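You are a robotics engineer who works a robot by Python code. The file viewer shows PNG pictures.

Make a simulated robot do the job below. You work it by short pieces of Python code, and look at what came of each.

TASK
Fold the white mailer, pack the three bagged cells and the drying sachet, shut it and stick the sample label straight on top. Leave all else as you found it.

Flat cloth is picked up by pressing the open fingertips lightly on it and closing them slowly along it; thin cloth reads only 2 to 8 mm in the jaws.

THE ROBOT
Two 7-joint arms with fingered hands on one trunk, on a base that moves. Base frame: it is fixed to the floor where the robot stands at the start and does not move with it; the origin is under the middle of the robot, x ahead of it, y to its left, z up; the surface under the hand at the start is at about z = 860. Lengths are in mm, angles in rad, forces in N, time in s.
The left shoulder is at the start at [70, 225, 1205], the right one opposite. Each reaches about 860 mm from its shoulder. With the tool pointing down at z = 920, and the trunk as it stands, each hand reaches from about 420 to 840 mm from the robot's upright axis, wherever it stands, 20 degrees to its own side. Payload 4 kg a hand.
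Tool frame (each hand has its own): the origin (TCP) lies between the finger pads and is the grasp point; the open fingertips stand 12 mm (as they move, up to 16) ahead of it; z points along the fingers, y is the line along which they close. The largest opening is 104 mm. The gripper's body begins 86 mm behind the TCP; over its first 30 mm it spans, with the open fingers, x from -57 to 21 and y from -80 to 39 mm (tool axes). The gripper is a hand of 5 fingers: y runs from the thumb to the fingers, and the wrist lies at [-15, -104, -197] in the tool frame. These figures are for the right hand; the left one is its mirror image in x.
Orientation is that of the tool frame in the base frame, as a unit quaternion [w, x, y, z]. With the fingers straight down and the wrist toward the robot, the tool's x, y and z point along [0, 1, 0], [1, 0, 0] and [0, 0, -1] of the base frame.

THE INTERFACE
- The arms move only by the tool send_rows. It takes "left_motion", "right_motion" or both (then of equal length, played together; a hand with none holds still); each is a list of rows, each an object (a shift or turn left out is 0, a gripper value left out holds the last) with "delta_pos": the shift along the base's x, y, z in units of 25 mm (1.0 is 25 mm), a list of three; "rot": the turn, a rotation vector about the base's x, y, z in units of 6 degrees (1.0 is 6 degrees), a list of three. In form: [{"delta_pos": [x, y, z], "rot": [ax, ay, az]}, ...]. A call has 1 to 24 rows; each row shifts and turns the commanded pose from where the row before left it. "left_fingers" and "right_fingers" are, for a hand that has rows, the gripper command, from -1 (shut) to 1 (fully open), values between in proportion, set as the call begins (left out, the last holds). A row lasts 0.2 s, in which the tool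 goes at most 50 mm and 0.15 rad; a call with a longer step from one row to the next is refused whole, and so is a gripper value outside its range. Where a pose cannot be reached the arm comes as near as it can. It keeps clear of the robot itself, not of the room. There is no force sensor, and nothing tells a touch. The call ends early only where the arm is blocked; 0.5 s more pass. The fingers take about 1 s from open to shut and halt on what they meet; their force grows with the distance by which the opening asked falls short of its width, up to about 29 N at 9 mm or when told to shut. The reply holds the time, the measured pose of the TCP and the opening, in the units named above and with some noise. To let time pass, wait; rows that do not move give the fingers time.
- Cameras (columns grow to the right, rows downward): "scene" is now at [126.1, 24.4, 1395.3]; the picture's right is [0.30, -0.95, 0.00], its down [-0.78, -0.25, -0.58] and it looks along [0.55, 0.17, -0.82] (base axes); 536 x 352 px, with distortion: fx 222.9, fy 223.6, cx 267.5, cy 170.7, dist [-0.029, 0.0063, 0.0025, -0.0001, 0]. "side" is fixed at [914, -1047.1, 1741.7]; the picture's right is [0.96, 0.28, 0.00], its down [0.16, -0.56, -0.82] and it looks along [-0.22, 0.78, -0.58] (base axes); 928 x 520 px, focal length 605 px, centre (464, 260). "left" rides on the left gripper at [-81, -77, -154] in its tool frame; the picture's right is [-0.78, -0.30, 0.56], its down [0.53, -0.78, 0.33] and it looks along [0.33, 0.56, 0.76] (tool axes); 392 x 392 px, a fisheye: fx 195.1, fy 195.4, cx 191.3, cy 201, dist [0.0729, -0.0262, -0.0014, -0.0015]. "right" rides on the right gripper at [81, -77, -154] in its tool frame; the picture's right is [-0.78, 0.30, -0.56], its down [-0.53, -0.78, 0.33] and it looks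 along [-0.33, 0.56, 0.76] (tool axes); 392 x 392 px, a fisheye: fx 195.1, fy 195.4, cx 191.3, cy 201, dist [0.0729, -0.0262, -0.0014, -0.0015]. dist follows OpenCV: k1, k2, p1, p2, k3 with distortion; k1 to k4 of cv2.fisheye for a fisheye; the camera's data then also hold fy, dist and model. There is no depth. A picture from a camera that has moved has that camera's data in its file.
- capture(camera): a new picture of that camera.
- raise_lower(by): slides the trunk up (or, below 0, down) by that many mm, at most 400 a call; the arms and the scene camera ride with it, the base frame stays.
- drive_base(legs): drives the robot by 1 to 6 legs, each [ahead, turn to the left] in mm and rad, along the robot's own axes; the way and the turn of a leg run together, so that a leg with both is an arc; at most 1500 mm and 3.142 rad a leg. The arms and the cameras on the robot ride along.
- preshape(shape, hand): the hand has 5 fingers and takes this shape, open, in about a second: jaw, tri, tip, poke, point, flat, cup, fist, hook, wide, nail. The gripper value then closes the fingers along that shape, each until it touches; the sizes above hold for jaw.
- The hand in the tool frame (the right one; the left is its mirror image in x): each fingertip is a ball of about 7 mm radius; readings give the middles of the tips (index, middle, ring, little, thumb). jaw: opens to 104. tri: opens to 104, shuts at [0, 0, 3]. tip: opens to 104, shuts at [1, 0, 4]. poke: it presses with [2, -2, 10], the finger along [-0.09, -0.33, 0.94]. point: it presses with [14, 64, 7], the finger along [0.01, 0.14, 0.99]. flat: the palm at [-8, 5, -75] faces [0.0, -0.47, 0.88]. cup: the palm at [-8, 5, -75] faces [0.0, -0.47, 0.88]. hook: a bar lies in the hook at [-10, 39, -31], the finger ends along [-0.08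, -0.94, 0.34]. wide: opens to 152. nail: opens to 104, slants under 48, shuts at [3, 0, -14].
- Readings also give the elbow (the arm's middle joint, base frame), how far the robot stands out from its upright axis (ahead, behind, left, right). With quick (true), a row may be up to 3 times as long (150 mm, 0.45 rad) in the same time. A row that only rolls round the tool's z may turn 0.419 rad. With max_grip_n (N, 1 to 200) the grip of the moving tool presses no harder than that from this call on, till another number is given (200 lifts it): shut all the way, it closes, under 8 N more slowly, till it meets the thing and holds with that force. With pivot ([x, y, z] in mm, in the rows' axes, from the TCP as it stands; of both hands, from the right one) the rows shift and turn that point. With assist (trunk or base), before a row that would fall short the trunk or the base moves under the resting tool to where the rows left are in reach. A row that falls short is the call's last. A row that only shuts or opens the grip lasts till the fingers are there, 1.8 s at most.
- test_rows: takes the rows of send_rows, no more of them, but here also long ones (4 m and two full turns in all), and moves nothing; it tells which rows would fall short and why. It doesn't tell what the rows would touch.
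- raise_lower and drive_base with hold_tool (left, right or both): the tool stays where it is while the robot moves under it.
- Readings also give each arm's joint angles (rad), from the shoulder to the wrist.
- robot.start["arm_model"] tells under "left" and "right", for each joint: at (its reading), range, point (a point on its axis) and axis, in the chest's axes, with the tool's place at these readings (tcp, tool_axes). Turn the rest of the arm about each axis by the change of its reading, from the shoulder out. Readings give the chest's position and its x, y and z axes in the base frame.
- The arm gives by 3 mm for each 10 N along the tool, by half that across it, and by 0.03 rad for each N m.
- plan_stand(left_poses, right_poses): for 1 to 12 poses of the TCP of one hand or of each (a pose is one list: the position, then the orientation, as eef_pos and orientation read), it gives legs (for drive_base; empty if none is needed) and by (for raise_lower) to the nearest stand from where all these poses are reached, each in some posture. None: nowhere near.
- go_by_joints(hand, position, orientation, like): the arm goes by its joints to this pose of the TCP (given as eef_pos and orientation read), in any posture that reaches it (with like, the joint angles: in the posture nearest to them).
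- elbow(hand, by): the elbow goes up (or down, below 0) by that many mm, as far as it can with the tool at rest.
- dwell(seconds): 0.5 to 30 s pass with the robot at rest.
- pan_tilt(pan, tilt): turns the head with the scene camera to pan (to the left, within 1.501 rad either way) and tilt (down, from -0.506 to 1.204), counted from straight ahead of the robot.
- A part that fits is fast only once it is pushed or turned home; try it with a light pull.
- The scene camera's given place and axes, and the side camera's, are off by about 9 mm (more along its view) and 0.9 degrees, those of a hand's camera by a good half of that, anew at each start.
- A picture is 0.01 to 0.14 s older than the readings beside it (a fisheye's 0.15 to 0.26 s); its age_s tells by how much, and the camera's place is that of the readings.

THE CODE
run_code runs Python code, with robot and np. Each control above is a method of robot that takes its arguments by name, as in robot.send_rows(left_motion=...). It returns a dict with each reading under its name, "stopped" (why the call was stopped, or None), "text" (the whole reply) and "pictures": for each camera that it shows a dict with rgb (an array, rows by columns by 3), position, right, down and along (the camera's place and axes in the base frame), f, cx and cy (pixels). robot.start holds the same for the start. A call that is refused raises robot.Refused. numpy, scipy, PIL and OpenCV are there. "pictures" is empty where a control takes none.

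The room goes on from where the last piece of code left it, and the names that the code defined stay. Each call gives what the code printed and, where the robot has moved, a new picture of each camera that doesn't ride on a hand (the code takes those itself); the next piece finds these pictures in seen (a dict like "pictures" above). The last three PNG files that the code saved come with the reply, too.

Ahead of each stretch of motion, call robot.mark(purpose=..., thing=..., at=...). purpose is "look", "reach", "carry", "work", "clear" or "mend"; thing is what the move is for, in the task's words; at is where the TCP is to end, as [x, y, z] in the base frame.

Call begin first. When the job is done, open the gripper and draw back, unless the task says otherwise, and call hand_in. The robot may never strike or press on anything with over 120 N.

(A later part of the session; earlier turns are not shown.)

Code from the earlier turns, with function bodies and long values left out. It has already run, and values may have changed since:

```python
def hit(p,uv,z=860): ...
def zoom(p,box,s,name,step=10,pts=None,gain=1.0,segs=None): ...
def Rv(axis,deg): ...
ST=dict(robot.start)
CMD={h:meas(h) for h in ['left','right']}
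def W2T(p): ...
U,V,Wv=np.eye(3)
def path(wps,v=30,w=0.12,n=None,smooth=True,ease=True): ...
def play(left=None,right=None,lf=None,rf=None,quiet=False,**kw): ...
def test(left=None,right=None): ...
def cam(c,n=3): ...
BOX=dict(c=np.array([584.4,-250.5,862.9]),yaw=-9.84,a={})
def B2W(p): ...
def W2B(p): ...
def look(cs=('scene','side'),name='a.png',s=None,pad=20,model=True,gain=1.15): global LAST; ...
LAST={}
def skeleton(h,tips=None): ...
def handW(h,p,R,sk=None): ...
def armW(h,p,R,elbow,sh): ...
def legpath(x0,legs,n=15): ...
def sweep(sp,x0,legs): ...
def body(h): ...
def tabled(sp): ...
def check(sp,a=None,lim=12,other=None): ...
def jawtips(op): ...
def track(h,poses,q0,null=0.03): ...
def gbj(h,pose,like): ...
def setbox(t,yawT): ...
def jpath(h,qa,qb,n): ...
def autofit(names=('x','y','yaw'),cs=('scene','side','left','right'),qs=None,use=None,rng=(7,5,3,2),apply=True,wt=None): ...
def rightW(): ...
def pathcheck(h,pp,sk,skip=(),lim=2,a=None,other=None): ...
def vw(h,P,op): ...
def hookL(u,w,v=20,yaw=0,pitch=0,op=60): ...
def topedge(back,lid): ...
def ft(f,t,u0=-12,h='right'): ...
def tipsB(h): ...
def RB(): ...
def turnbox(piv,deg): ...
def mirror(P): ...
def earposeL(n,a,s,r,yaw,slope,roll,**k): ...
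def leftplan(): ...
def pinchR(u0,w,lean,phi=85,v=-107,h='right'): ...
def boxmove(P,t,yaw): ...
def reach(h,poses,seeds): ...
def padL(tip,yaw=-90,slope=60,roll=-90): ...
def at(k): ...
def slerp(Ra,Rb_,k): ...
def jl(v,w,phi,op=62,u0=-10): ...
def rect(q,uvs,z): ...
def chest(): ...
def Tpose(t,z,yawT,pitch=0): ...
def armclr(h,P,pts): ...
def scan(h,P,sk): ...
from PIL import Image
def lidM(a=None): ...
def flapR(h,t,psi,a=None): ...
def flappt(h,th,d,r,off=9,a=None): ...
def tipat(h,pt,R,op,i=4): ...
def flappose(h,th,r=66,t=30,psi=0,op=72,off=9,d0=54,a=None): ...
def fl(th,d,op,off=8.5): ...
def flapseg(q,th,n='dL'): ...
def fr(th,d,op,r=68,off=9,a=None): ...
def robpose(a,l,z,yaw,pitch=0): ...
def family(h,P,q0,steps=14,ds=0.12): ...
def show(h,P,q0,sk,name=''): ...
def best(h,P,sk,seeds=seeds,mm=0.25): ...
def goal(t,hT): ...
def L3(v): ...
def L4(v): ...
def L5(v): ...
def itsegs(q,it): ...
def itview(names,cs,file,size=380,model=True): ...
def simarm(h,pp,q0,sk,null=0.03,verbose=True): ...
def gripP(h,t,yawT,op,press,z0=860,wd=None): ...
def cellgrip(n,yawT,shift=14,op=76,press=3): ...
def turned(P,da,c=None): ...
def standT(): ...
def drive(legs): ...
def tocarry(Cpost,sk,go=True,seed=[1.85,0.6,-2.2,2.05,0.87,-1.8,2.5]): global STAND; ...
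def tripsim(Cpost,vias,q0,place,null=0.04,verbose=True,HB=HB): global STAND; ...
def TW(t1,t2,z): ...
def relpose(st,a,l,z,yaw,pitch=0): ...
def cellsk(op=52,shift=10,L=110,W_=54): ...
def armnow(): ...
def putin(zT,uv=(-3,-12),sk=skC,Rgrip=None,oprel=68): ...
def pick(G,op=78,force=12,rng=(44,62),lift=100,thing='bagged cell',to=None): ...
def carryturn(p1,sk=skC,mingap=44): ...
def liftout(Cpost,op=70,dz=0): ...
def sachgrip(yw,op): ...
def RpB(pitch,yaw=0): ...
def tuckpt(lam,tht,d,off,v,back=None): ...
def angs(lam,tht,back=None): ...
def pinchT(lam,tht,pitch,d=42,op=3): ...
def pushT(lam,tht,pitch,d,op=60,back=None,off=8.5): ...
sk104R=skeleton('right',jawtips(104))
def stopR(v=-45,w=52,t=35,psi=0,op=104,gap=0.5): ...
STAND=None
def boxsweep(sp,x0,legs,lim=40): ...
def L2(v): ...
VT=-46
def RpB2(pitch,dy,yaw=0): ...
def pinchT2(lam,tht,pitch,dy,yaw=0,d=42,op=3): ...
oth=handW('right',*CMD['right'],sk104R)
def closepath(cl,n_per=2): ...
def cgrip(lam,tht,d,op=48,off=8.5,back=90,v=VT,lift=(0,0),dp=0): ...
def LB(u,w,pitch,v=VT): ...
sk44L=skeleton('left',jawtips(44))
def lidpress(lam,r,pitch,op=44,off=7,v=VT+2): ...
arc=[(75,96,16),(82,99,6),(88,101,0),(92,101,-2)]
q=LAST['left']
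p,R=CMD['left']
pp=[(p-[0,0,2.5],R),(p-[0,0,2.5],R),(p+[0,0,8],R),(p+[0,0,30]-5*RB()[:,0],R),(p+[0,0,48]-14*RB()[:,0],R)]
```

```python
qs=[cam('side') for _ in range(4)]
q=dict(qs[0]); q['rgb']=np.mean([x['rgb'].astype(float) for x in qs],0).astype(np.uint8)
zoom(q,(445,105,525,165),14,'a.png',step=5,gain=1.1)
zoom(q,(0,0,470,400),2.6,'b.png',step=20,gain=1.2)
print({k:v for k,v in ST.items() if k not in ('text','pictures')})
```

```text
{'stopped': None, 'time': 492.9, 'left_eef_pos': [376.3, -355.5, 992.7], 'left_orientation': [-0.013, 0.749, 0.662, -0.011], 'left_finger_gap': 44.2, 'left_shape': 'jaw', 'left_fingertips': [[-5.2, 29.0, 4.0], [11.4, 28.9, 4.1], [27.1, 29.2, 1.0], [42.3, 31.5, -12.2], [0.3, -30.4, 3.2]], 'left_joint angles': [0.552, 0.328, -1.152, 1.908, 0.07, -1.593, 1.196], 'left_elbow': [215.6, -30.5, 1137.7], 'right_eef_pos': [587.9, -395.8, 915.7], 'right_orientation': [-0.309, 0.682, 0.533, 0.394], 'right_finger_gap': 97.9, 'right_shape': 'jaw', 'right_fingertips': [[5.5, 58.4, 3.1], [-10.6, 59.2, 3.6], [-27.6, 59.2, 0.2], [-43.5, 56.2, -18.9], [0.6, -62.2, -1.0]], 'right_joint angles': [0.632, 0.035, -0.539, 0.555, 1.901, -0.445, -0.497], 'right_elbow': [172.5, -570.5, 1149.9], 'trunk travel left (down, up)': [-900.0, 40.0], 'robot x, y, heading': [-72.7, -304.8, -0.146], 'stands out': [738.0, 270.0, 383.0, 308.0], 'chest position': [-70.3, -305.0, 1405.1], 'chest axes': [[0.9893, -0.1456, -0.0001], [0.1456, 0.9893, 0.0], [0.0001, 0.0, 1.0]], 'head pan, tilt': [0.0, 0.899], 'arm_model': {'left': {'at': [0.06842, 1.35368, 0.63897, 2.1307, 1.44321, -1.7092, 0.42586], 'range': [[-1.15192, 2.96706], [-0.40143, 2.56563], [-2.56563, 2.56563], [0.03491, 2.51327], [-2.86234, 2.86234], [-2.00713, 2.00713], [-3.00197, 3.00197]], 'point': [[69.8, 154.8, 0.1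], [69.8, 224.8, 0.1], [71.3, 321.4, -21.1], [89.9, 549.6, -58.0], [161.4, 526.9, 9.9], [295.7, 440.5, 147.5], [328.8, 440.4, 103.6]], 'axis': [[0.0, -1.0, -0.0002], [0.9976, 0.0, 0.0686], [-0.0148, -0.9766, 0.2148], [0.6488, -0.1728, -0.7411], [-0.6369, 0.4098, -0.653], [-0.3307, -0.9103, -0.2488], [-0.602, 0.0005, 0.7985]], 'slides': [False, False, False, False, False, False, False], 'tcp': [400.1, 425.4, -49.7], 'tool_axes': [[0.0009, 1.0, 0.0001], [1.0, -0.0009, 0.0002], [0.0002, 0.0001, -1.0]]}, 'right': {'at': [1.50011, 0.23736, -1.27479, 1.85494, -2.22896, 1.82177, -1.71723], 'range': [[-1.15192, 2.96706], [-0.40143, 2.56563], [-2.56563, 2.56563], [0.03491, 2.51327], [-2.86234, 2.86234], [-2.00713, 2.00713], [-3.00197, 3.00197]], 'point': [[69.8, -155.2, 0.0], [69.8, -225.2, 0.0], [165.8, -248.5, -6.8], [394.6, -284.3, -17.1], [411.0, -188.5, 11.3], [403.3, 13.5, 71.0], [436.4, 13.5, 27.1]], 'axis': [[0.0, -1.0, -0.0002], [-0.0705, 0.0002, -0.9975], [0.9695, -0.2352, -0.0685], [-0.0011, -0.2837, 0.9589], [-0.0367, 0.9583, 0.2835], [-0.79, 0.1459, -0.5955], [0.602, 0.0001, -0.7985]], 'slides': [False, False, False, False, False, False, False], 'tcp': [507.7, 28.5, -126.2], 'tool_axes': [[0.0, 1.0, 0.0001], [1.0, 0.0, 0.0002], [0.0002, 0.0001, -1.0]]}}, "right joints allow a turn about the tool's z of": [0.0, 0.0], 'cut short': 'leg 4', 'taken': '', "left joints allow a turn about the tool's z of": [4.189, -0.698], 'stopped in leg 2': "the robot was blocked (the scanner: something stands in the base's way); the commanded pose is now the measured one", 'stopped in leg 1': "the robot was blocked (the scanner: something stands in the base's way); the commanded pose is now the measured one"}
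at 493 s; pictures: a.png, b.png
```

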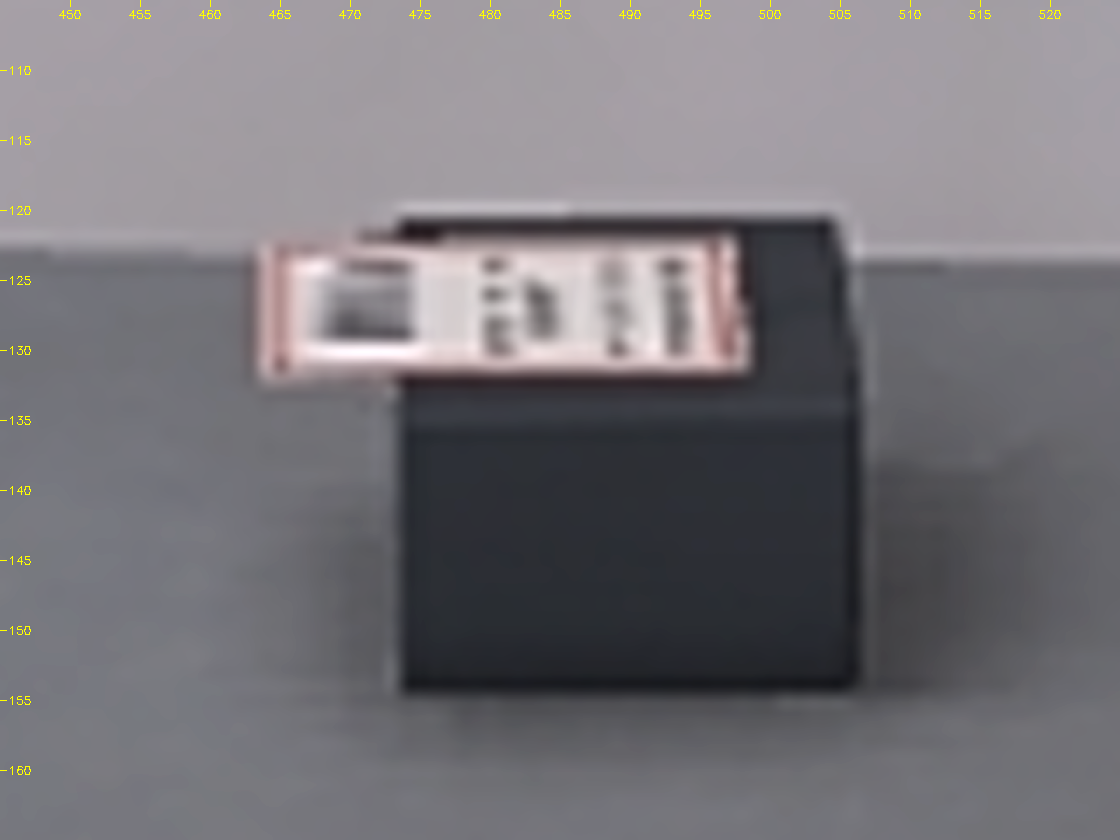

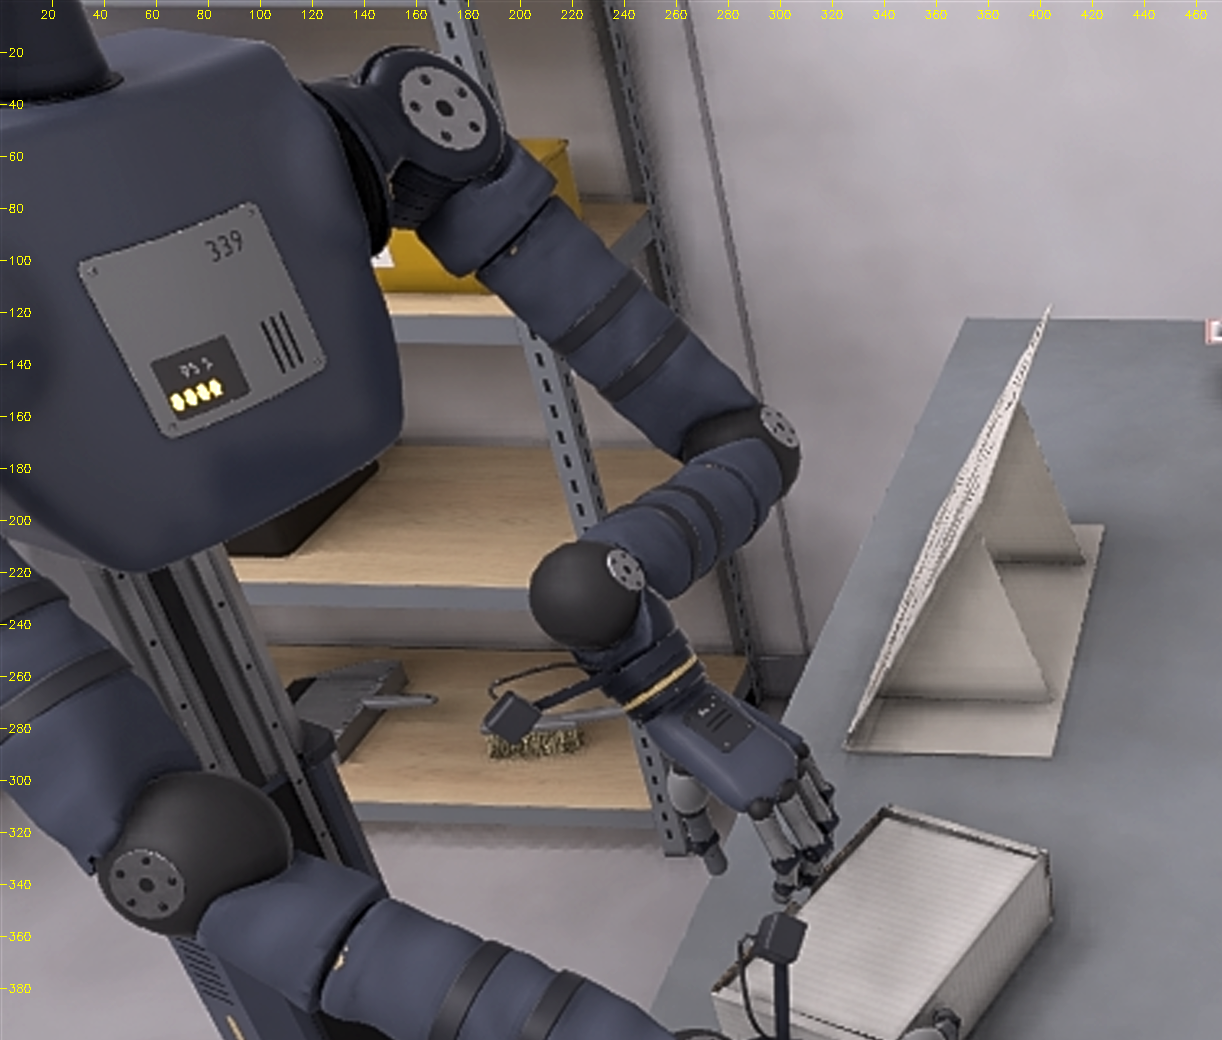

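```python
for n,uv,z in [('shelf foot front',(264.5,329),0),('shelf foot rear',(292,269),0),('wall-floor',(303,266),0),('table far-left',(372,123),860),('table far-right',(565,124),860),
               ('disp front-near foot',(473.6,154.5),860),('disp back-near foot',(506.3,154.3),860),('disp top front-near',(473.5,135.2),930),('disp top back-near',(506.5,134.5),930),('disp top front-far',(473.5,120.5),930),('disp top back-far',(504.8,120.5),930),
               ('lab a',(463.5,132.3),931),('lab b',(498.6,131.6),931),('lab c',(497.6,122),931),('lab d',(463.3,122.3),931)]:
    print(n,W2T(hit(q,uv,z)).round(1))
import os,glob
print(sorted(glob.glob('*.png'),key=os.path.getmtime)[:40])
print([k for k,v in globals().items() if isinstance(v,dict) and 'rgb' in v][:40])
print(robot.start['pictures'].keys())
```

```text
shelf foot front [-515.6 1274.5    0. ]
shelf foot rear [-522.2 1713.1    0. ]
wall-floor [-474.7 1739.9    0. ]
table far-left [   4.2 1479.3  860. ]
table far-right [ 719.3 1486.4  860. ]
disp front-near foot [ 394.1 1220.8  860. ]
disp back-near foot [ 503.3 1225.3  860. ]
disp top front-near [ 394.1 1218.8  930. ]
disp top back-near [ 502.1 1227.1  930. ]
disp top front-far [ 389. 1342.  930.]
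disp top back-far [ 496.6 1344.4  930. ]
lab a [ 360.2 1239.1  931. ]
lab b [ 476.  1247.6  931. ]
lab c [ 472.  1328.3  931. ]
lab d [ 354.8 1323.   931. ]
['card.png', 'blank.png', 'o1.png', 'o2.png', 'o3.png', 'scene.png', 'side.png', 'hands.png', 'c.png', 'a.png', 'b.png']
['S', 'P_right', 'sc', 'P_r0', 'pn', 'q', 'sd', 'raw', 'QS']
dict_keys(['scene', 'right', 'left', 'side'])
at 493 s; pictures: none, as the robot has not moved
```

View /tmp/card.png

```text
The path /tmp/card.png does not exist. Please provide a valid path.
```

```python
print(os.getcwd())
Image.open('card.png').save('a.png')
```

```text
/workdir/runs/start0
at 493 s; pictures: a.png
```

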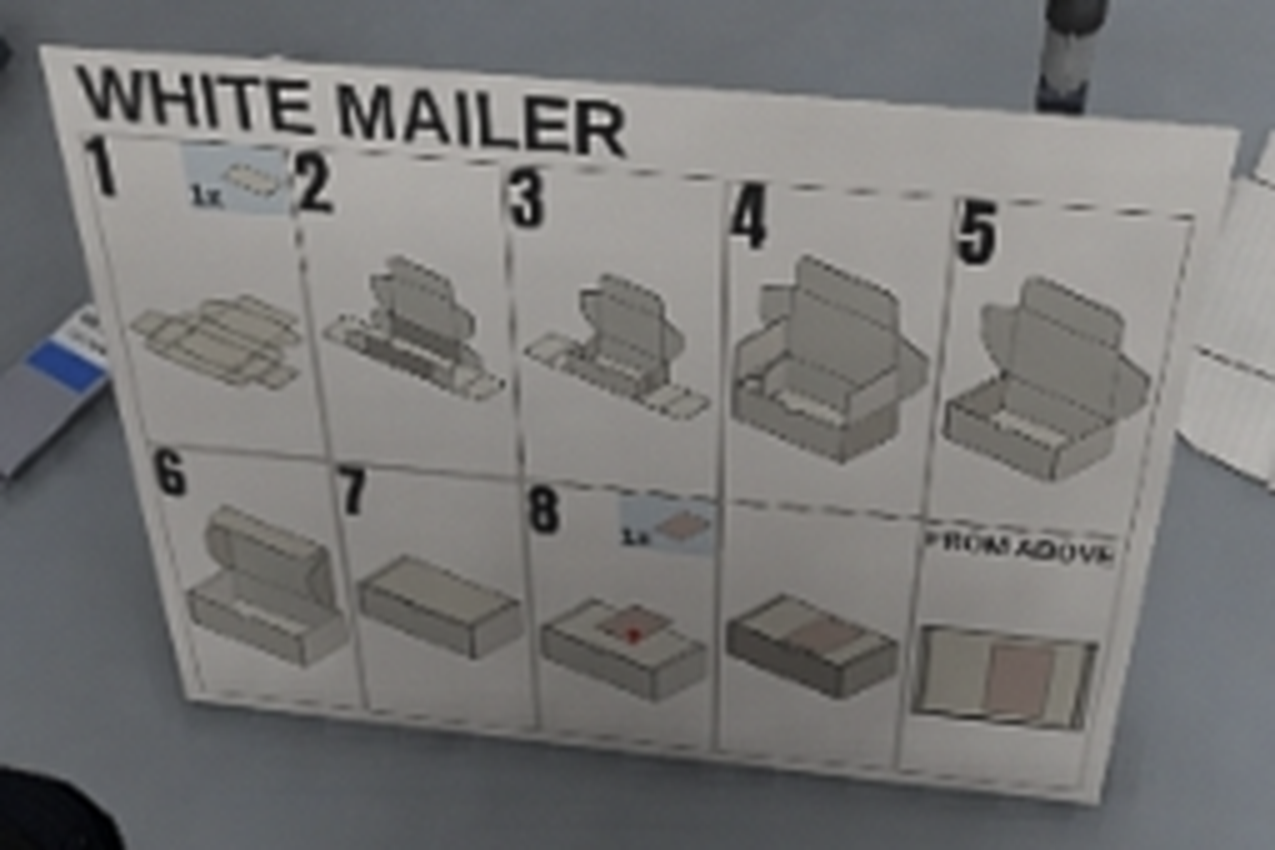

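```python
LAB=dict(c=np.array([416,1284.5]),yaw=3.0,z=931.)
def labP(s,dz,pitch,yaw=0,lat=0):
    c,s_=np.cos(np.radians(LAB['yaw'])),np.sin(np.radians(LAB['yaw']))
    return Tpose(LAB['c']+np.array([c,s_])*(s-58)+np.array([-s_,c])*lat,LAB['z']+dz,LAB['yaw']+yaw,pitch)
print(STAND)
```

```text
None
at 493 s; pictures: none, as the robot has not moved
```

```python
sk40R=skeleton('right',jawtips(40))
seeds=[np.array(x) for x in ([0.6,0.4,-0.5,1.0,1.5,-1.0,-1.0],[0.5,0.5,0.3,1.0,0.5,-1.2,-0.5],[0.5,0.5,0.0,1.0,-1.5,1.2,1.0],[0.4,0.6,0.5,1.2,1.5,-1.2,-2.0])]
def fam(h,P,show=4):
    got=[]
    for s0 in seeds:
        f=family(h,P,s0)
        if not f: continue
        if any(np.abs(f[len(f)//2][0]-x[0]).max()<0.4 for g in got for x in g): continue
        got.append(f)
        b=sorted(f,key=lambda o:-o[2])[0]
        print('  n',len(f),'best margin',round(b[2],2),b[0].round(2),'elbow',W2T(b[1][3]).round(),'clr',armclr(h,P,b[1]))
        for o in f[::max(1,len(f)//show)]: print('      ',round(o[2],2),o[0].round(2),W2T(o[1][3]).round(),armclr(h,P,o[1]))
    if not got: print('  none')
for st in [(-270,1030,78,1405),(-270,1030,60,1405),(-250,1050,78,1300),(-270,1030,45,1350)]:
    STAND=st; print(st); fam('right',labP(17,0,62))
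STAND=None
```

```text
(-270, 1030, 78, 1405)
  n 28 best margin 0.69 [-0.14  0.32 -0.01  1.21  1.61  1.32 -1.02] elbow [  62. 1006. 1092.] clr 109.7
       0.53 [-0.12  0.47 -0.24  1.21  1.82  1.48 -0.99] [ 103. 1005. 1108.] 88.8
       0.38 [-0.05 -0.02  0.53  1.21  1.02  0.95 -0.91] [ -33. 1052. 1074.] 196.2
       0.12 [ 0.26 -0.29  1.2   1.21  0.09  0.72 -0.42] [ -90. 1154. 1096.] 279.9
       0.1 [ 0.65 -0.3   1.89  1.21 -0.84  0.87  0.09] [ -73. 1252. 1145.] 314.0
  n 5 best margin 0.12 [ 0.9  -0.14  2.39  1.21  1.78 -1.15 -2.88] elbow [ -15. 1301. 1189.] clr 317.7
       0.03 [ 0.73 -0.26  2.05  1.21  2.13 -0.95 -2.97] [ -59. 1270. 1158.] 316.5
       0.07 [ 0.79 -0.23  2.16  1.21  2.01 -1.01 -2.94] [ -46. 1282. 1168.] 317.6
       0.1 [ 0.85 -0.19  2.27  1.21  1.89 -1.08 -2.91] [ -32. 1292. 1179.] 317.7
       0.12 [ 0.9  -0.14  2.39  1.21  1.78 -1.15 -2.88] [ -15. 1301. 1189.] 317.7
       0.06 [ 0.94 -0.08  2.5   1.21  1.67 -1.22 -2.87] [   3. 1307. 1199.] 317.7
(-270, 1030, 60, 1405)
  n 16 best margin 0.65 [ 0.19  0.28 -0.46  0.99  1.65  1.36 -1.02] elbow [  71. 1004. 1095.] clr 103.1
       0.53 [ 0.26  0.38 -0.72  0.99  1.87  1.48 -0.99] [ 104. 1005. 1109.] 88.6
       0.57 [ 0.15  0.17 -0.22  0.99  1.42  1.23 -1.01] [  38. 1012. 1086.] 127.0
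       0.33 [ 0.15 -0.07  0.24  0.99  0.91  0.99 -0.9 ] [ -21. 1047. 1082.] 188.4
       0.14 [ 0.25 -0.26  0.67  0.99  0.38  0.86 -0.68] [ -56. 1096. 1097.] 238.6
(-250, 1050, 78, 1300)
  none
(-270, 1030, 45, 1350)
  none
at 493 s; pictures: none, as the robot has not moved
```

```python
def placeP(pitch=52,w=88,u=-38,v=-19): return B2W([u,v,w]),RpB(pitch)
for st in [(-327,318,-20,1405),(-327,330,5,1405),(-330,300,15,1405),(-360,330,-5,1405)]:
    STAND=st; print(st); fam('right',placeP(),3)
STAND=None
```

```text
(-327, 318, -20, 1405)
  n 19 best margin 0.57 [ 0.41  0.17 -1.52  1.36  1.96  1.36 -1.25] elbow [-227.    3. 1104.] clr 259.1
       0.25 [ 0.86  0.03 -2.2   1.36  2.57  1.75 -0.93] [-108.    4. 1182.] 259.1
       0.57 [ 0.41  0.17 -1.52  1.36  1.96  1.36 -1.25] [-227.    3. 1104.] 259.1
       0.39 [-0.03 -0.01 -0.84  1.36  1.37  0.86 -1.3 ] [-329.  100. 1075.] 259.1
       0.06 [-0.26 -0.34 -0.36  1.36  0.57  0.51 -0.93] [-355.  213. 1102.] 259.1
(-327, 330, 5, 1405)
  n 15 best margin 0.74 [-0.11  0.34 -0.82  1.63  1.66  1.26 -1.3 ] elbow [-250.   13. 1090.] clr 259.1
       0.4 [ 0.21  0.51 -1.3   1.63  1.97  1.61 -1.21] [-157.  -26. 1115.] 259.1
       0.68 [-0.17  0.28 -0.71  1.63  1.57  1.17 -1.3 ] [-272.   31. 1086.] 259.1
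       0.29 [-0.38 -0.11 -0.24  1.63  1.06  0.71 -1.16] [-343.  145. 1093.] 259.1
(-330, 300, 15, 1405)
  n 15 best margin 0.67 [-0.25  0.27 -0.63  1.66  1.57  1.27 -1.3 ] elbow [-246.   10. 1090.] clr 259.1
       0.21 [ 0.21  0.56 -1.33  1.66  2.04  1.8  -1.17] [-100.  -35. 1122.] 259.1
       0.64 [-0.19  0.34 -0.74  1.66  1.65  1.37 -1.29] [-222.   -5. 1092.] 259.1
       0.34 [-0.41 -0.06 -0.25  1.66  1.19  0.89 -1.21] [-320.   97. 1095.] 259.1
(-360, 330, -5, 1405)
  none
at 493 s; pictures: none, as the robot has not moved
```

```python
def shelfd(sp):
    t=W2T(sp[:,:3]); d=np.c_[np.maximum(t[:,0]+510,0),np.maximum(1270-t[:,1],0)]; return np.linalg.norm(d,axis=1)-sp[:,3]
def bodyP(h,P,pts,sk):
    ch,Rb=chest(); sh=ch+Rb@[70,225 if h=='left' else -225,0]
    return np.vstack([handW(h,*P,sk),armW(h,P[0],P[1],pts[3],sh)])
def sweep2(sp,x0,legs):
    m=1e9; mt=1e9
    for x in legpath(x0,legs):
        q=sp.copy(); q[:,:3]=(sp[:,:3]-[x0[0],x0[1],0])@Rv(Wv,np.degrees(x[2]-x0[2])+1e-9).T+[x[0],x[1],0]; m=min(m,shelfd(q).min()); mt=min(mt,tabled(q).min())
    return sweep(sp,x0,legs),'shelf',round(m),'table',round(mt),boxsweep(sp,x0,legs)
x0=np.array(ST['robot x, y, heading']); print(standT())
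legs=[[0,np.radians(112.5)],[715,np.radians(-15)]]
e=legpath(x0,legs)[-1]; print(W2T([e[0],e[1],0]),np.degrees(e[2])-12.57)
TL=robpose(385,130,1060,-25,42); TR=robpose(405,-215,1085,0,58)
ppL=path([CMD['left'],robpose(425,70,1045,-10,18),TL],v=30,w=0.12)
trL=simarm('left',ppL,np.array(ST['left_joint angles']),sk44L,0.04)
print(sweep2(bodyP('left',TL,trL[-1][3],sk44L),x0,legs))
fam('right',TR); 
print([ (o[0].round(2),(W2T(o[1][3])).round(),round(o[2],2)) for o in family('left',TL,trL[-1][0])[::4]])
```

```text
(array([-326.881,  317.756]), np.float64(-20.93518380891002))
[-253.158 1026.903    0.   ] 76.56481619108999
rows 9 err 0.0 margin 0.17 armclr 132.4 @ 0 handclr 151.8 @ 8 end q [ 0.14  1.09 -1.22  2.3  -1.1  -0.8   1.77] elbow [ -50.  756. 1238.]
((82.5, 2, array([-327.,  318.]), 2), 'shelf', -40, 'table', 168, [])
  n 29 best margin 0.3 [-0.7  -0.    0.02  2.21 -0.09  0.15  0.1 ] elbow [-525.  152. 1140.] clr 547.8
       0.3 [-0.15  0.99 -0.99  2.21  1.7   1.19 -1.21] [-452. -161. 1210.] 547.8
       0.3 [-0.65  0.44 -0.26  2.21  1.36  0.5  -1.17] [-544.   13. 1154.] 547.8
       0.3 [-0.7   0.08 -0.03  2.21  0.46  0.17 -0.42] [-533.  129. 1141.] 547.8
       0.3 [-0.7  -0.06  0.05  2.21 -0.5   0.17  0.49] [-517.  170. 1140.] 547.8
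       0.03 [-0.65 -0.37  0.25  2.21 -1.32  0.46  1.18] [-459.  251. 1147.] 545.9
  n 9 best margin 0.3 [-0.7  -0.09  0.07  2.21  2.47 -0.19 -2.49] elbow [-512.  179. 1141.] clr 547.8
       0.03 [-0.7  -0.03  0.04  2.21  2.83 -0.16 -2.83] [-521.  161. 1140.] 547.8
       0.26 [-0.7  -0.07  0.06  2.21  2.61 -0.17 -2.62] [-516.  172. 1140.] 547.8
       0.28 [-0.7  -0.13  0.09  2.21  2.33 -0.21 -2.37] [-508.  188. 1141.] 547.8
       0.18 [-0.68 -0.22  0.15  2.21  2.06 -0.29 -2.13] [-492.  213. 1143.] 547.8
       0.03 [-0.65 -0.37  0.24  2.21  1.83 -0.45 -1.97] [-460.  251. 1148.] 545.9
[(array([ 1.26,  0.86, -2.54,  2.3 , -1.01, -1.4 ,  2.14]), array([ 102.,  655., 1323.]), np.float64(0.03)), (array([ 0.85,  1.07, -2.03,  2.3 , -1.08, -1.12,  1.97]), array([  39.,  719., 1284.]), np.float64(0.21)), (array([ 0.38,  1.11, -1.49,  2.3 , -1.11, -0.91,  1.84]), array([ -19.,  748., 1253.]), np.float64(0.21)), (array([-0.09,  1.03, -0.95,  2.3 , -1.09, -0.68,  1.68]), array([ -86.,  760., 1221.]), np.float64(0.21)), (array([-0.43,  0.8 , -0.53,  2.3 , -0.92, -0.41,  1.35]), array([-173.,  747., 1183.]), np.float64(0.21)), (array([-0.54,  0.61, -0.34,  2.3 , -0.5 , -0.26,  0.82]), array([-231.,  718., 1160.]), np.float64(0.21)), (array([-0.59,  0.48, -0.25,  2.3 , -0.01, -0.22,  0.25]), array([-263.,  694., 1149.]), np.float64(0.21))]
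at 493 s; pictures: none, as the robot has not moved
```

```python
def relB(p):
    ch,Rb=chest(); return ((p-ch)@Rb+[0,0,ch[2]]).round()
legs=[[-60,np.radians(108)],[745,np.radians(-9)]]
e=legpath(x0,legs)[-1]; print(W2T([e[0],e[1],0]),np.degrees(e[2])-12.57)
qL=np.array(ST['left_joint angles'])
for cand in [(420,90,1020,-10,5),(420,40,1000,-20,10),(430,130,1030,0,12)]:
    TL=robpose(*cand); print(cand)
    tr=track('left',path([CMD['left'],TL]),qL,0.04); print(' tracked',tr[-1][0].round(2),relB(tr[-1][3][3]),sweep2(bodyP('left',TL,tr[-1][3],sk44L),x0,legs))
    for o in family('left',TL,tr[-1][0],steps=20)[::-1][:14:3]:
        print('   ',o[0].round(2),round(o[2],2),relB(o[1][3]),sweep2(bodyP('left',TL,o[1],sk44L),x0,legs))
```

```text
[-273.765 1027.618    0.   ] 78.06481619108996
(420, 90, 1020, -10, 5)
 tracked [ 0.48  0.68 -1.15  2.22  0.06 -1.4   1.11] [ 201.  418. 1171.] ((45.2, 3, array([-339.,  320.]), 1), 'shelf', -51, 'table', 144, [])
    [-0.27 -0.37 -0.16  2.22 -0.24 -1.26 -0.28] 0.03 [   9.  102. 1104.] ((45.2, 3, array([-339.,  320.]), 1), 'shelf', 71, 'table', 144, [])
    [-0.19 -0.07 -0.33  2.22 -0.19 -1.33  0.06] 0.29 [  27.  197. 1079.] ((45.2, 3, array([-339.,  320.]), 1), 'shelf', 71, 'table', 144, [])
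    [-0.04  0.26 -0.54  2.22 -0.1  -1.39  0.44] 0.29 [  75.  299. 1083.] ((45.2, 3, array([-339.,  320.]), 1), 'shelf', 9, 'table', 144, [])
    [ 0.19  0.52 -0.82  2.22 -0.02 -1.41  0.8 ] 0.29 [ 138.  375. 1119.] ((45.2, 3, array([-339.,  320.]), 1), 'shelf', -46, 'table', 144, [])
    [ 0.48  0.68 -1.15  2.22  0.06 -1.4   1.11] 0.29 [ 201.  418. 1171.] ((45.2, 3, array([-339.,  320.]), 1), 'shelf', -51, 'table', 144, [])
(420, 40, 1000, -20, 10)
 tracked [ 0.49  0.61 -1.26  2.14 -0.05 -1.23  1.07] [ 207.  399. 1160.] ((47.1, 3, array([-343.,  320.]), 8), 'shelf', -51, 'table', 121, [])
    [-0.33 -0.37 -0.22  2.14 -0.13 -1.08 -0.41] 0.03 [  -9.  101. 1109.] ((47.1, 3, array([-343.,  320.]), 8), 'shelf', 71, 'table', 121, [])
    [-0.22 -0.05 -0.4   2.14 -0.13 -1.13 -0.02] 0.35 [  15.  199. 1080.] ((47.1, 3, array([-343.,  320.]), 8), 'shelf', 71, 'table', 121, [])
    [-0.05  0.24 -0.63  2.14 -0.11 -1.17  0.38] 0.38 [  69.  293. 1082.] ((47.1, 3, array([-343.,  320.]), 8), 'shelf', 22, 'table', 121, [])
    [ 0.19  0.48 -0.92  2.14 -0.08 -1.21  0.74] 0.38 [ 138.  362. 1112.] ((47.1, 3, array([-343.,  320.]), 8), 'shelf', -43, 'table', 121, [])
    [ 0.49  0.61 -1.26  2.14 -0.05 -1.23  1.07] 0.38 [ 207.  399. 1160.] ((47.1, 3, array([-343.,  320.]), 8), 'shelf', -51, 'table', 121, [])
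(430, 130, 1030, 0, 12)
 tracked [ 0.41  0.75 -1.13  2.27 -0.13 -1.43  1.27] [ 179.  436. 1176.] ((33.8, 2, array([-339.,  320.]), 1), 'shelf', -51, 'table', 150, [])
    [-0.32 -0.36 -0.11  2.27 -0.27 -1.09 -0.16] 0.04 [  -9.  107. 1107.] ((33.8, 2, array([-339.,  320.]), 1), 'shelf', 71, 'table', 150, [])
    [-0.25 -0.01 -0.3   2.27 -0.29 -1.2   0.24] 0.24 [   7.  216. 1081.] ((33.8, 2, array([-339.,  320.]), 1), 'shelf', 64, 'table', 150, [])
    [-0.11  0.32 -0.51  2.27 -0.26 -1.3   0.62] 0.24 [  53.  319. 1089.] ((33.8, 2, array([-339.,  320.]), 1), 'shelf', 5, 'table', 150, [])
    [ 0.11  0.58 -0.79  2.27 -0.2  -1.38  0.97] 0.24 [ 116.  395. 1125.] ((33.8, 2, array([-339.,  320.]), 1), 'shelf', -43, 'table', 150, [])
    [ 0.41  0.75 -1.13  2.27 -0.13 -1.43  1.27] 0.24 [ 179.  436. 1176.] ((33.8, 2, array([-339.,  320.]), 1), 'shelf', -51, 'table', 150, [])
at 493 s; pictures: none, as the robot has not moved
```

```python
legs=[[-130,np.radians(103)],[792,np.radians(-5)]]
e=legpath(x0,legs)[-1]; print(W2T([e[0],e[1],0]),np.degrees(e[2])-12.57)
qR=np.array(ST['right_joint angles'])
TL=robpose(425,50,1010,-15,10)
qLt=min(family('left',TL,track('left',path([CMD['left'],TL]),qL,0.04)[-1][0],steps=20),key=lambda o:abs(o[0][1]-0.0)); print(qLt[0].round(2),relB(qLt[1][3]),sweep2(bodyP('left',TL,qLt[1],sk44L),x0,legs))
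jl=jpath('left',qL,qLt[0],10); print([W2B(p).round() for p,R in jl]); pathcheck('left',jl,sk44L,lim=25)
pr,Rr=CMD['right']; R1=(pr+RB()@[10,-25,75],Rr)
p1=path([CMD['right'],(pr+RB()@[9,-4,22],Rr),R1],v=28); t1=track('right',p1,qR,0.04); print(t1[-1][0].round(2)); pathcheck('right',p1,sk104R,lim=4)
for cand in [(460,-215,1060,0,60),(480,-200,1075,10,62)]:
    TR=robpose(*cand); print(cand)
    for o in family('right',TR,np.array([-0.3,0.4,-0.5,2.0,1.5,0.8,-1.2]))[2::3]:
        print('   ',o[0].round(2),round(o[2],2),relB(o[1][3]),sweep2(bodyP('right',TR,o[1],sk40R),x0,legs))
```

```text
[-280.997 1038.818    0.   ] 77.06481619109005
[-0.17  0.02 -0.46  2.16 -0.2  -1.19  0.17] [  31.  224. 1077.] ((60.9, 2, array([-361.,  322.]), 7), 'shelf', 55, 'table', 131, [])
[array([-82., -62., 138.]), array([-88., -74., 143.]), array([-92., -81., 148.]), array([-95., -84., 153.]), array([-96., -83., 157.]), array([-96., -77., 159.]), array([-96., -67., 159.]), array([-96., -52., 158.]), array([-97., -34., 154.]), array([-101.,  -11.,  148.])]
pathcheck 10 []
[ 0.66  0.27 -0.81  0.95  1.64 -0.36  0.15]
pathcheck 4 []
(460, -215, 1060, 0, 60)
    [ 0.82  0.93 -2.02  2.02  1.99  1.62 -0.99] 0.39 [ 219. -479. 1254.] ((69.7, 1, array([-400.,  305.]), 41), 'shelf', 377, 'table', 165, [])
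    [ 0.49  0.98 -1.61  2.02  1.87  1.43 -1.06] 0.49 [ 164. -487. 1227.] ((50.6, 8, array([-326.,  832.]), 78), 'shelf', 377, 'table', 165, [])
    [ 0.16  0.95 -1.21  2.02  1.77  1.23 -1.11] 0.49 [ 109. -482. 1201.] ((28.9, 9, array([-315.,  884.]), 78), 'shelf', 377, 'table', 165, [])
    [-0.14  0.83 -0.82  2.02  1.65  0.99 -1.15] 0.49 [  50. -458. 1171.] ((24.9, 9, array([-304.,  936.]), 78), 'shelf', 377, 'table', 165, [])
    [-0.36  0.6  -0.48  2.02  1.48  0.7  -1.14] 0.49 [ -12. -405. 1140.] ((55.4, 9, array([-281., 1039.]), 77), 'shelf', 377, 'table', 165, [])
    [-0.47  0.34 -0.23  2.02  1.2   0.41 -1.02] 0.49 [ -55. -331. 1118.] ((69.7, 1, array([-400.,  305.]), 41), 'shelf', 377, 'table', 165, [])
    [-0.5   0.17 -0.1   2.02  0.81  0.25 -0.71] 0.5 [ -69. -279. 1110.] ((69.7, 1, array([-400.,  305.]), 41), 'shelf', 377, 'table', 165, [])
    [-0.51  0.08 -0.04  2.02  0.39  0.2  -0.34] 0.48 [ -73. -249. 1108.] ((69.7, 1, array([-400.,  305.]), 41), 'shelf', 377, 'table', 165, [])
    [-0.51  0.01  0.01  2.02 -0.03  0.18  0.04] 0.41 [ -74. -227. 1107.] ((69.7, 1, array([-400.,  305.]), 41), 'shelf', 377, 'table', 165, [])
(480, -200, 1075, 10, 62)
    [ 0.94  0.97 -2.09  1.99  1.91  1.46 -0.87] 0.47 [ 227. -487. 1278.] ((61.2, 2, array([-400.,  305.]), 41), 'shelf', 396, 'table', 174, [])
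    [ 0.61  1.02 -1.68  1.99  1.8   1.27 -0.93] 0.52 [ 177. -497. 1250.] ((61.2, 2, array([-400.,  305.]), 41), 'shelf', 396, 'table', 174, [])
    [ 0.28  1.01 -1.27  1.99  1.7   1.09 -0.97] 0.52 [ 128. -494. 1221.] ((42.9, 9, array([-315.,  884.]), 78), 'shelf', 396, 'table', 174, [])
    [-0.03  0.91 -0.86  1.99  1.59  0.87 -0.99] 0.52 [  75. -476. 1189.] ((21.3, 9, array([-304.,  936.]), 78), 'shelf', 396, 'table', 174, [])
    [-0.27  0.71 -0.51  1.99  1.41  0.6  -0.96] 0.52 [  18. -433. 1153.] ((35.3, 9, array([-293.,  987.]), 77), 'shelf', 396, 'table', 174, [])
    [-0.38  0.48 -0.27  1.99  1.09  0.35 -0.78] 0.52 [ -22. -373. 1124.] ((61.2, 2, array([-400.,  305.]), 41), 'shelf', 396, 'table', 174, [])
    [-0.41  0.34 -0.16  1.99  0.68  0.23 -0.45] 0.52 [ -38. -333. 1112.] ((61.2, 2, array([-400.,  305.]), 41), 'shelf', 396, 'table', 174, [])
    [-0.43  0.26 -0.09  1.99  0.26  0.19 -0.07] 0.52 [ -44. -308. 1106.] ((61.2, 2, array([-400.,  305.]), 41), 'shelf', 396, 'table', 174, [])
    [-0.43  0.19 -0.04  1.99 -0.16  0.19  0.31] 0.52 [ -47. -287. 1102.] ((61.2, 2, array([-400.,  305.]), 41), 'shelf', 396, 'table', 174, [])
at 493 s; pictures: none, as the robot has not moved
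```

```python
legs=[[-150,np.radians(102)],[795,np.radians(-6)]]
e=legpath(x0,legs)[-1]; print(W2T([e[0],e[1],0]),np.degrees(e[2])-12.57)
TL=robpose(425,85,1015,-12,10)
qLt=min(family('left',TL,track('left',path([CMD['left'],TL]),qL,0.04)[-1][0],steps=20),key=lambda o:abs(o[0][1]-0.0)); print(qLt[0].round(2),relB(qLt[1][3]),sweep2(bodyP('left',TL,qLt[1],sk44L),x0,legs))
bl=bodyP('left',TL,qLt[1],sk44L)
for cand in [(430,-290,1040,-35,60),(410,-320,1040,-42,60)]:
    TR=robpose(*cand); print(cand)
    for o in family('right',TR,np.array([-0.3,0.3,-0.5,1.9,1.5,1.1,-1.2]))[2::3]:
        br=bodyP('right',TR,o[1],sk40R); D=(np.linalg.norm(bl[:,None,:3]-br[None,:,:3],axis=2)-bl[:,3,None]-br[None,:,3]).min()
        print('   ',o[0].round(2),round(o[2],2),relB(o[1][3]),sweep2(br,x0,legs),round(D))
```

```text
[-275.955 1029.568    0.   ] 75.06481619108993
[-0.23 -0.02 -0.34  2.21 -0.16 -1.18  0.08] [  14.  212. 1080.] ((58.3, 3, array([-356.,  323.]), -1), 'shelf', 60, 'table', 136, [])
(430, -290, 1040, -35, 60)
    [ 0.17  0.76 -1.23  1.93  1.93  1.82 -1.29] 0.19 [ 118. -440. 1158.] ((28.8, 9, array([-303.,  927.]), 76), 'shelf', 372, 'table', 145, []) 133
    [-0.11  0.64 -0.86  1.93  1.75  1.56 -1.36] 0.44 [  52. -410. 1132.] ((40.0, 9, array([-289.,  978.]), 75), 'shelf', 372, 'table', 145, []) 133
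    [-0.33  0.42 -0.54  1.93  1.57  1.26 -1.39] 0.58 [ -12. -350. 1110.] ((78.3, 1, array([-425.,  289.]), 54), 'shelf', 372, 'table', 145, []) 133
    [-0.45  0.14 -0.27  1.93  1.34  0.94 -1.34] 0.54 [ -56. -265. 1102.] ((78.3, 1, array([-425.,  289.]), 54), 'shelf', 372, 'table', 145, []) 133
    [-0.5  -0.15 -0.05  1.93  1.03  0.66 -1.18] 0.26 [ -68. -176. 1109.] ((78.3, 1, array([-425.,  289.]), 54), 'shelf', 372, 'table', 145, []) 133
    [-0.49 -0.36  0.11  1.93  0.65  0.49 -0.9 ] 0.04 [ -59. -111. 1123.] ((78.3, 1, array([-425.,  289.]), 54), 'shelf', 372, 'table', 145, []) 133
(410, -320, 1040, -42, 60)
    [ 0.01  0.74 -1.05  1.94  1.88  1.82 -1.32] 0.19 [  82. -435. 1150.] ((27.7, 9, array([-303.,  927.]), 76), 'shelf', 391, 'table', 145, []) 148
    [-0.24  0.57 -0.69  1.94  1.7   1.55 -1.38] 0.46 [  16. -392. 1125.] ((55.1, 9, array([-276., 1030.]), 75), 'shelf', 391, 'table', 145, []) 148
    [-0.41  0.31 -0.39  1.94  1.5   1.23 -1.39] 0.57 [ -41. -319. 1108.] ((78.5, 0, array([-425.,  289.]), 54), 'shelf', 391, 'table', 145, []) 148
    [-0.5   0.01 -0.14  1.94  1.25  0.9  -1.32] 0.41 [ -70. -226. 1106.] ((78.5, 0, array([-425.,  289.]), 54), 'shelf', 391, 'table', 145, []) 148
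    [-0.51 -0.27  0.06  1.94  0.93  0.64 -1.12] 0.14 [ -68. -140. 1117.] ((78.5, 0, array([-425.,  289.]), 54), 'shelf', 391, 'table', 145, []) 148
at 493 s; pictures: none, as the robot has not moved
```

```python
TR=robpose(425,-290,1040,-35,60)
qRt=min(family('right',TR,np.array([-0.3,0.3,-0.5,1.9,1.5,1.1,-1.2])),key=lambda o:abs(o[0][1]-0.2)); print(qRt[0].round(2))
jr=jpath('right',t1[-1][0],qRt[0],14); print([W2T(p).round() for p,R in jr]); pathcheck('right',jr,sk104R,lim=25)
pr_=path([CMD['right'],(pr+RB()@[9,-4,22],Rr),R1]+jr[2:-1:2]+[TR],v=45,w=0.14); print(len(pr_))
tr=simarm('right',pr_,qR,sk104R,0.04); print([x[0].round(2).tolist() for x in tr[::3]], relB(tr[-1][3][3]))
r=test(right=pr_)
```

```text
[-0.43  0.24 -0.35  1.94  1.41  1.05 -1.36]
[array([291.,  65., 984.]), array([282.,  69., 980.]), array([270.,  70., 978.]), array([258.,  66., 979.]), array([243.,  59., 980.]), array([225.,  48., 983.]), array([205.,  33., 986.]), array([181.,  16., 991.]), array([155.,  -3., 996.]), array([ 124.,  -23., 1003.]), array([  90.,  -45., 1010.]), array([  52.,  -66., 1018.]), array([  11.,  -86., 1028.]), array([ -34., -105., 1040.])]
pathcheck 14 [(1, ['back:thumb 24.2', 'lid:thumb 24.2']), (2, ['back:thumb 17.3', 'lid:thumb 16.6']), (3, ['back:thumb 15.7', 'lid:thumb 11.3', 'dR:thumb 20.7', 'sR:thumb 24.3', 'iR:thumb 24.3']), (4, ['back:thumb 19.0', 'lid:thumb 7.9', 'eBR:thumb 21.6', 'dR:thumb 11.5', 'oR:thumb 20.4', 'sR:thumb 15.1', 'iR:thumb 15.1']), (5, ['lid:thumb 6.4', 'eBR:thumb 12.5', 'dR:thumb 6.4', 'oR:thumb 9.3', 'sR:thumb 6.4', 'iR:thumb 6.4']), (6, ['lid:thumb 17.3', 'eBR:thumb 14.4', 'dR:thumb 17.3', 'oR:thumb 8.3', 'sR:thumb 8.3', 'iR:thumb 13.0'])]
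18
rows 18 err 0.0 margin 0.11 armclr 426.1 @ 9 handclr 360.0 @ 9 end q [-0.51 -0.29  0.06  1.94  0.79  0.54 -1.01] elbow [-435.  218. 1119.]
[[0.65, 0.07, -0.6, 0.62, 1.85, -0.43, -0.36], [0.57, 0.3, -0.84, 1.08, 1.54, -0.15, 0.12], [0.22, 0.17, -0.49, 1.29, 1.13, 0.02, -0.08], [-0.05, 0.0, -0.23, 1.5, 0.91, 0.15, -0.37], [-0.26, -0.13, -0.08, 1.69, 0.81, 0.3, -0.63], [-0.43, -0.25, 0.02, 1.86, 0.77, 0.46, -0.87]] [ -68. -132. 1119.]
every row is in reach
right fingertips at the last pose, as now bent (base frame): [[333.0, -670.0, 1090.0], [321.0, -683.0, 1089.0], [307.0, -693.0, 1091.0], [284.0, -692.0, 1098.0], [282.0, -631.0, 987.0]]
at 493 s; pictures: scene, side
```

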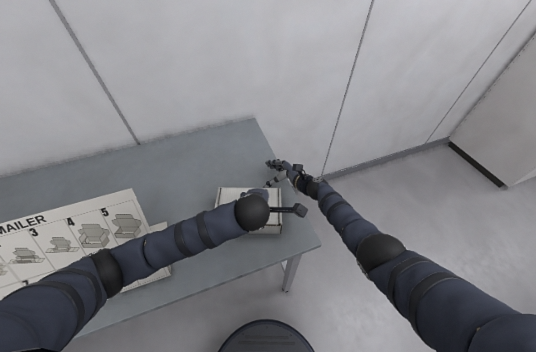

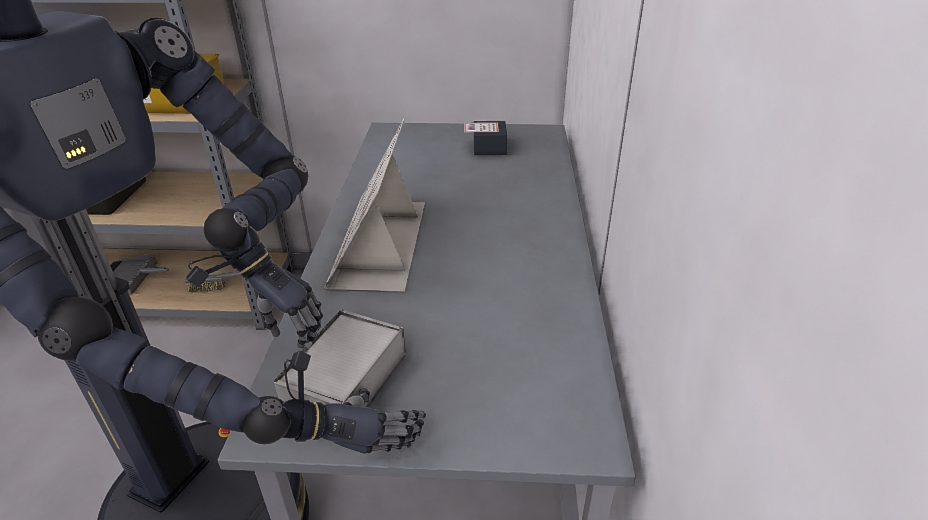

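```python
R1=(pr+RB()@[8,-45,115],Rr)
p1=path([CMD['right'],(pr+RB()@[8,-6,25],Rr),R1],v=36); t1=track('right',p1,qR,0.04)
jr=jpath('right',t1[-1][0],qRt[0],14)
ok=pathcheck('right',p1[1:]+jr,sk40R,lim=20,other=bl) 
jl=jpath('left',qL,qLt[0],10); ok2=pathcheck('left',jl,sk44L,lim=25,other=body('right'))
print([W2T(p).round() for p,R in jr[::3]])
```

```text
pathcheck 18 []
pathcheck 10 []
[array([ 283.,   54., 1026.]), array([ 253.,   70., 1025.]), array([ 205.,   43., 1029.]), array([ 129.,  -16., 1033.]), array([  13.,  -85., 1037.])]
at 493 s; pictures: none, as the robot has not moved
```

```python
robot.mark(purpose='clear',thing='white mailer (shut)',at=TL[0].round().tolist())
gbj('left',TL,qLt[0])
robot.mark(purpose='clear',thing='white mailer (shut)',at=TR[0].round().tolist())
play(right=p1,rf=2*44/104-1)
gbj('right',TR,qRt[0])
x0=np.array(ST['robot x, y, heading'])
for h in ('left','right'): print(h,sweep2(body(h),x0,legs))
look(('scene','side'),'a.png',pad=30)
```

```text
stopped None t 495.5
left T [ 100.3  246.  1014.9] err [-0.1  0.7 -0.1] rot [-0.1  0.1  0.2] gap 44.2 elbowT [-211.  537. 1077.] q [-0.18  0.09 -0.41  2.21 -0.16 -1.2   0.21]
["right joints allow a turn about the tool's z of: [0.0, 0.0]"]
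t 496.9 rows 5
right T [ 290.7   38.9 1028.7] err [-0.4 -0.7 -0.8] rot [-0.1  0.1  0.1] gap 42.5 elbowT [-183. -103. 1185.] q [ 0.73  0.43 -0.97  1.12  1.57 -0.32  0.43]
stopped None t 499.9
right T [ -33.5 -106.6 1040.4] err [ 0.1 -1.6  0.4] rot [-0.1  0.2 -0.1] gap 44.3 elbowT [-478.   69. 1103.] q [-0.45  0.2  -0.32  1.94  1.39  1.01 -1.36]
left ((59.5, 3, array([-356.,  323.]), -1), 'shelf', 53, 'table', 138, [])
right ((84.7, 1, array([-425.,  289.]), 54), 'shelf', 374, 'table', 145, [])
scene box (181, 156, 311, 263) scale 7.477
side box (244, 280, 434, 463) scale 4.372
at 500 s; pictures: scene, side, a.png
```

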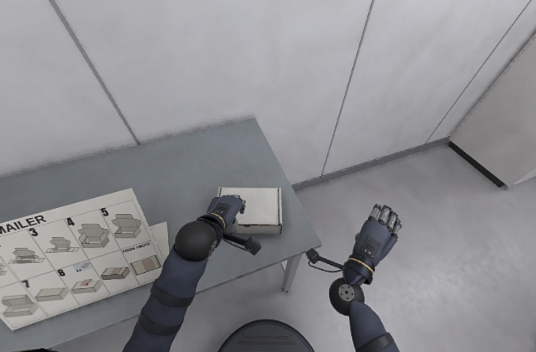

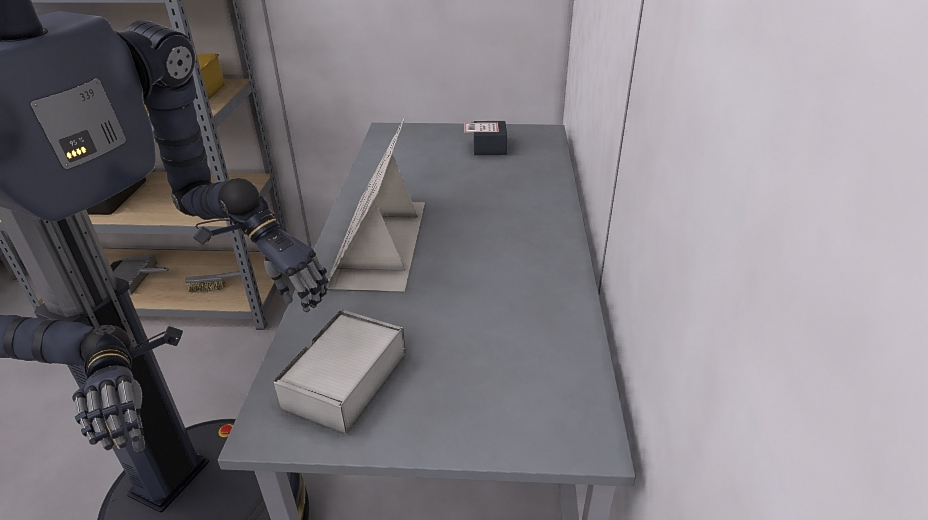

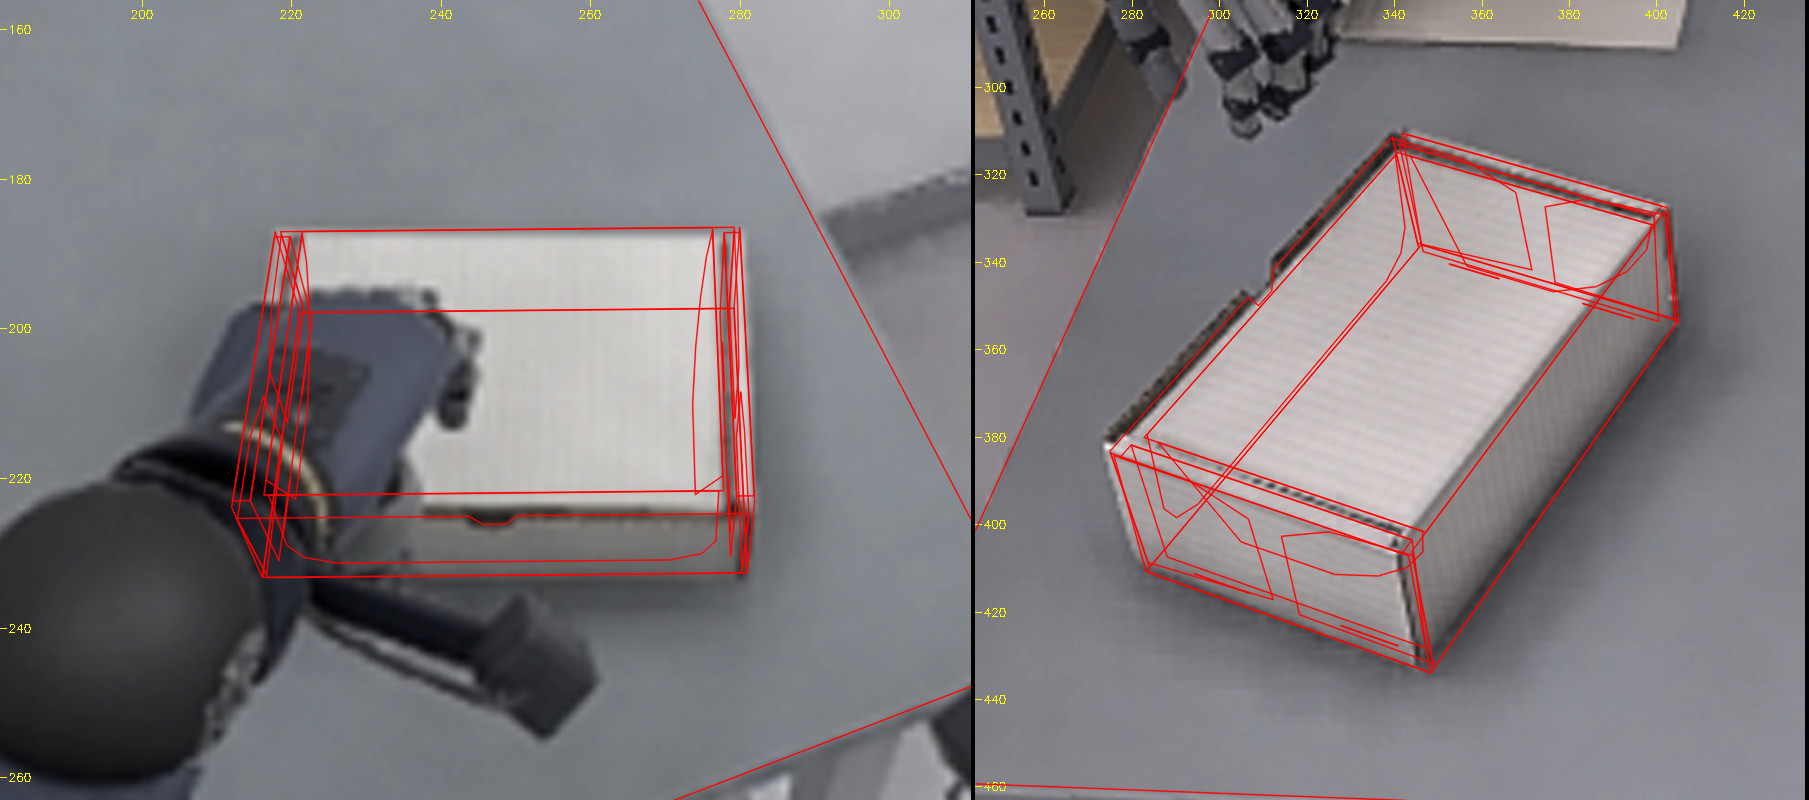

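```python
q=cam('scene',8); QCARD=q; QBOXSIDE=cam('side',6)
zoom(q,(60,235,180,305),10,'a.png',step=10,gain=1.2)
```

```text
at 500 s; pictures: a.png
```

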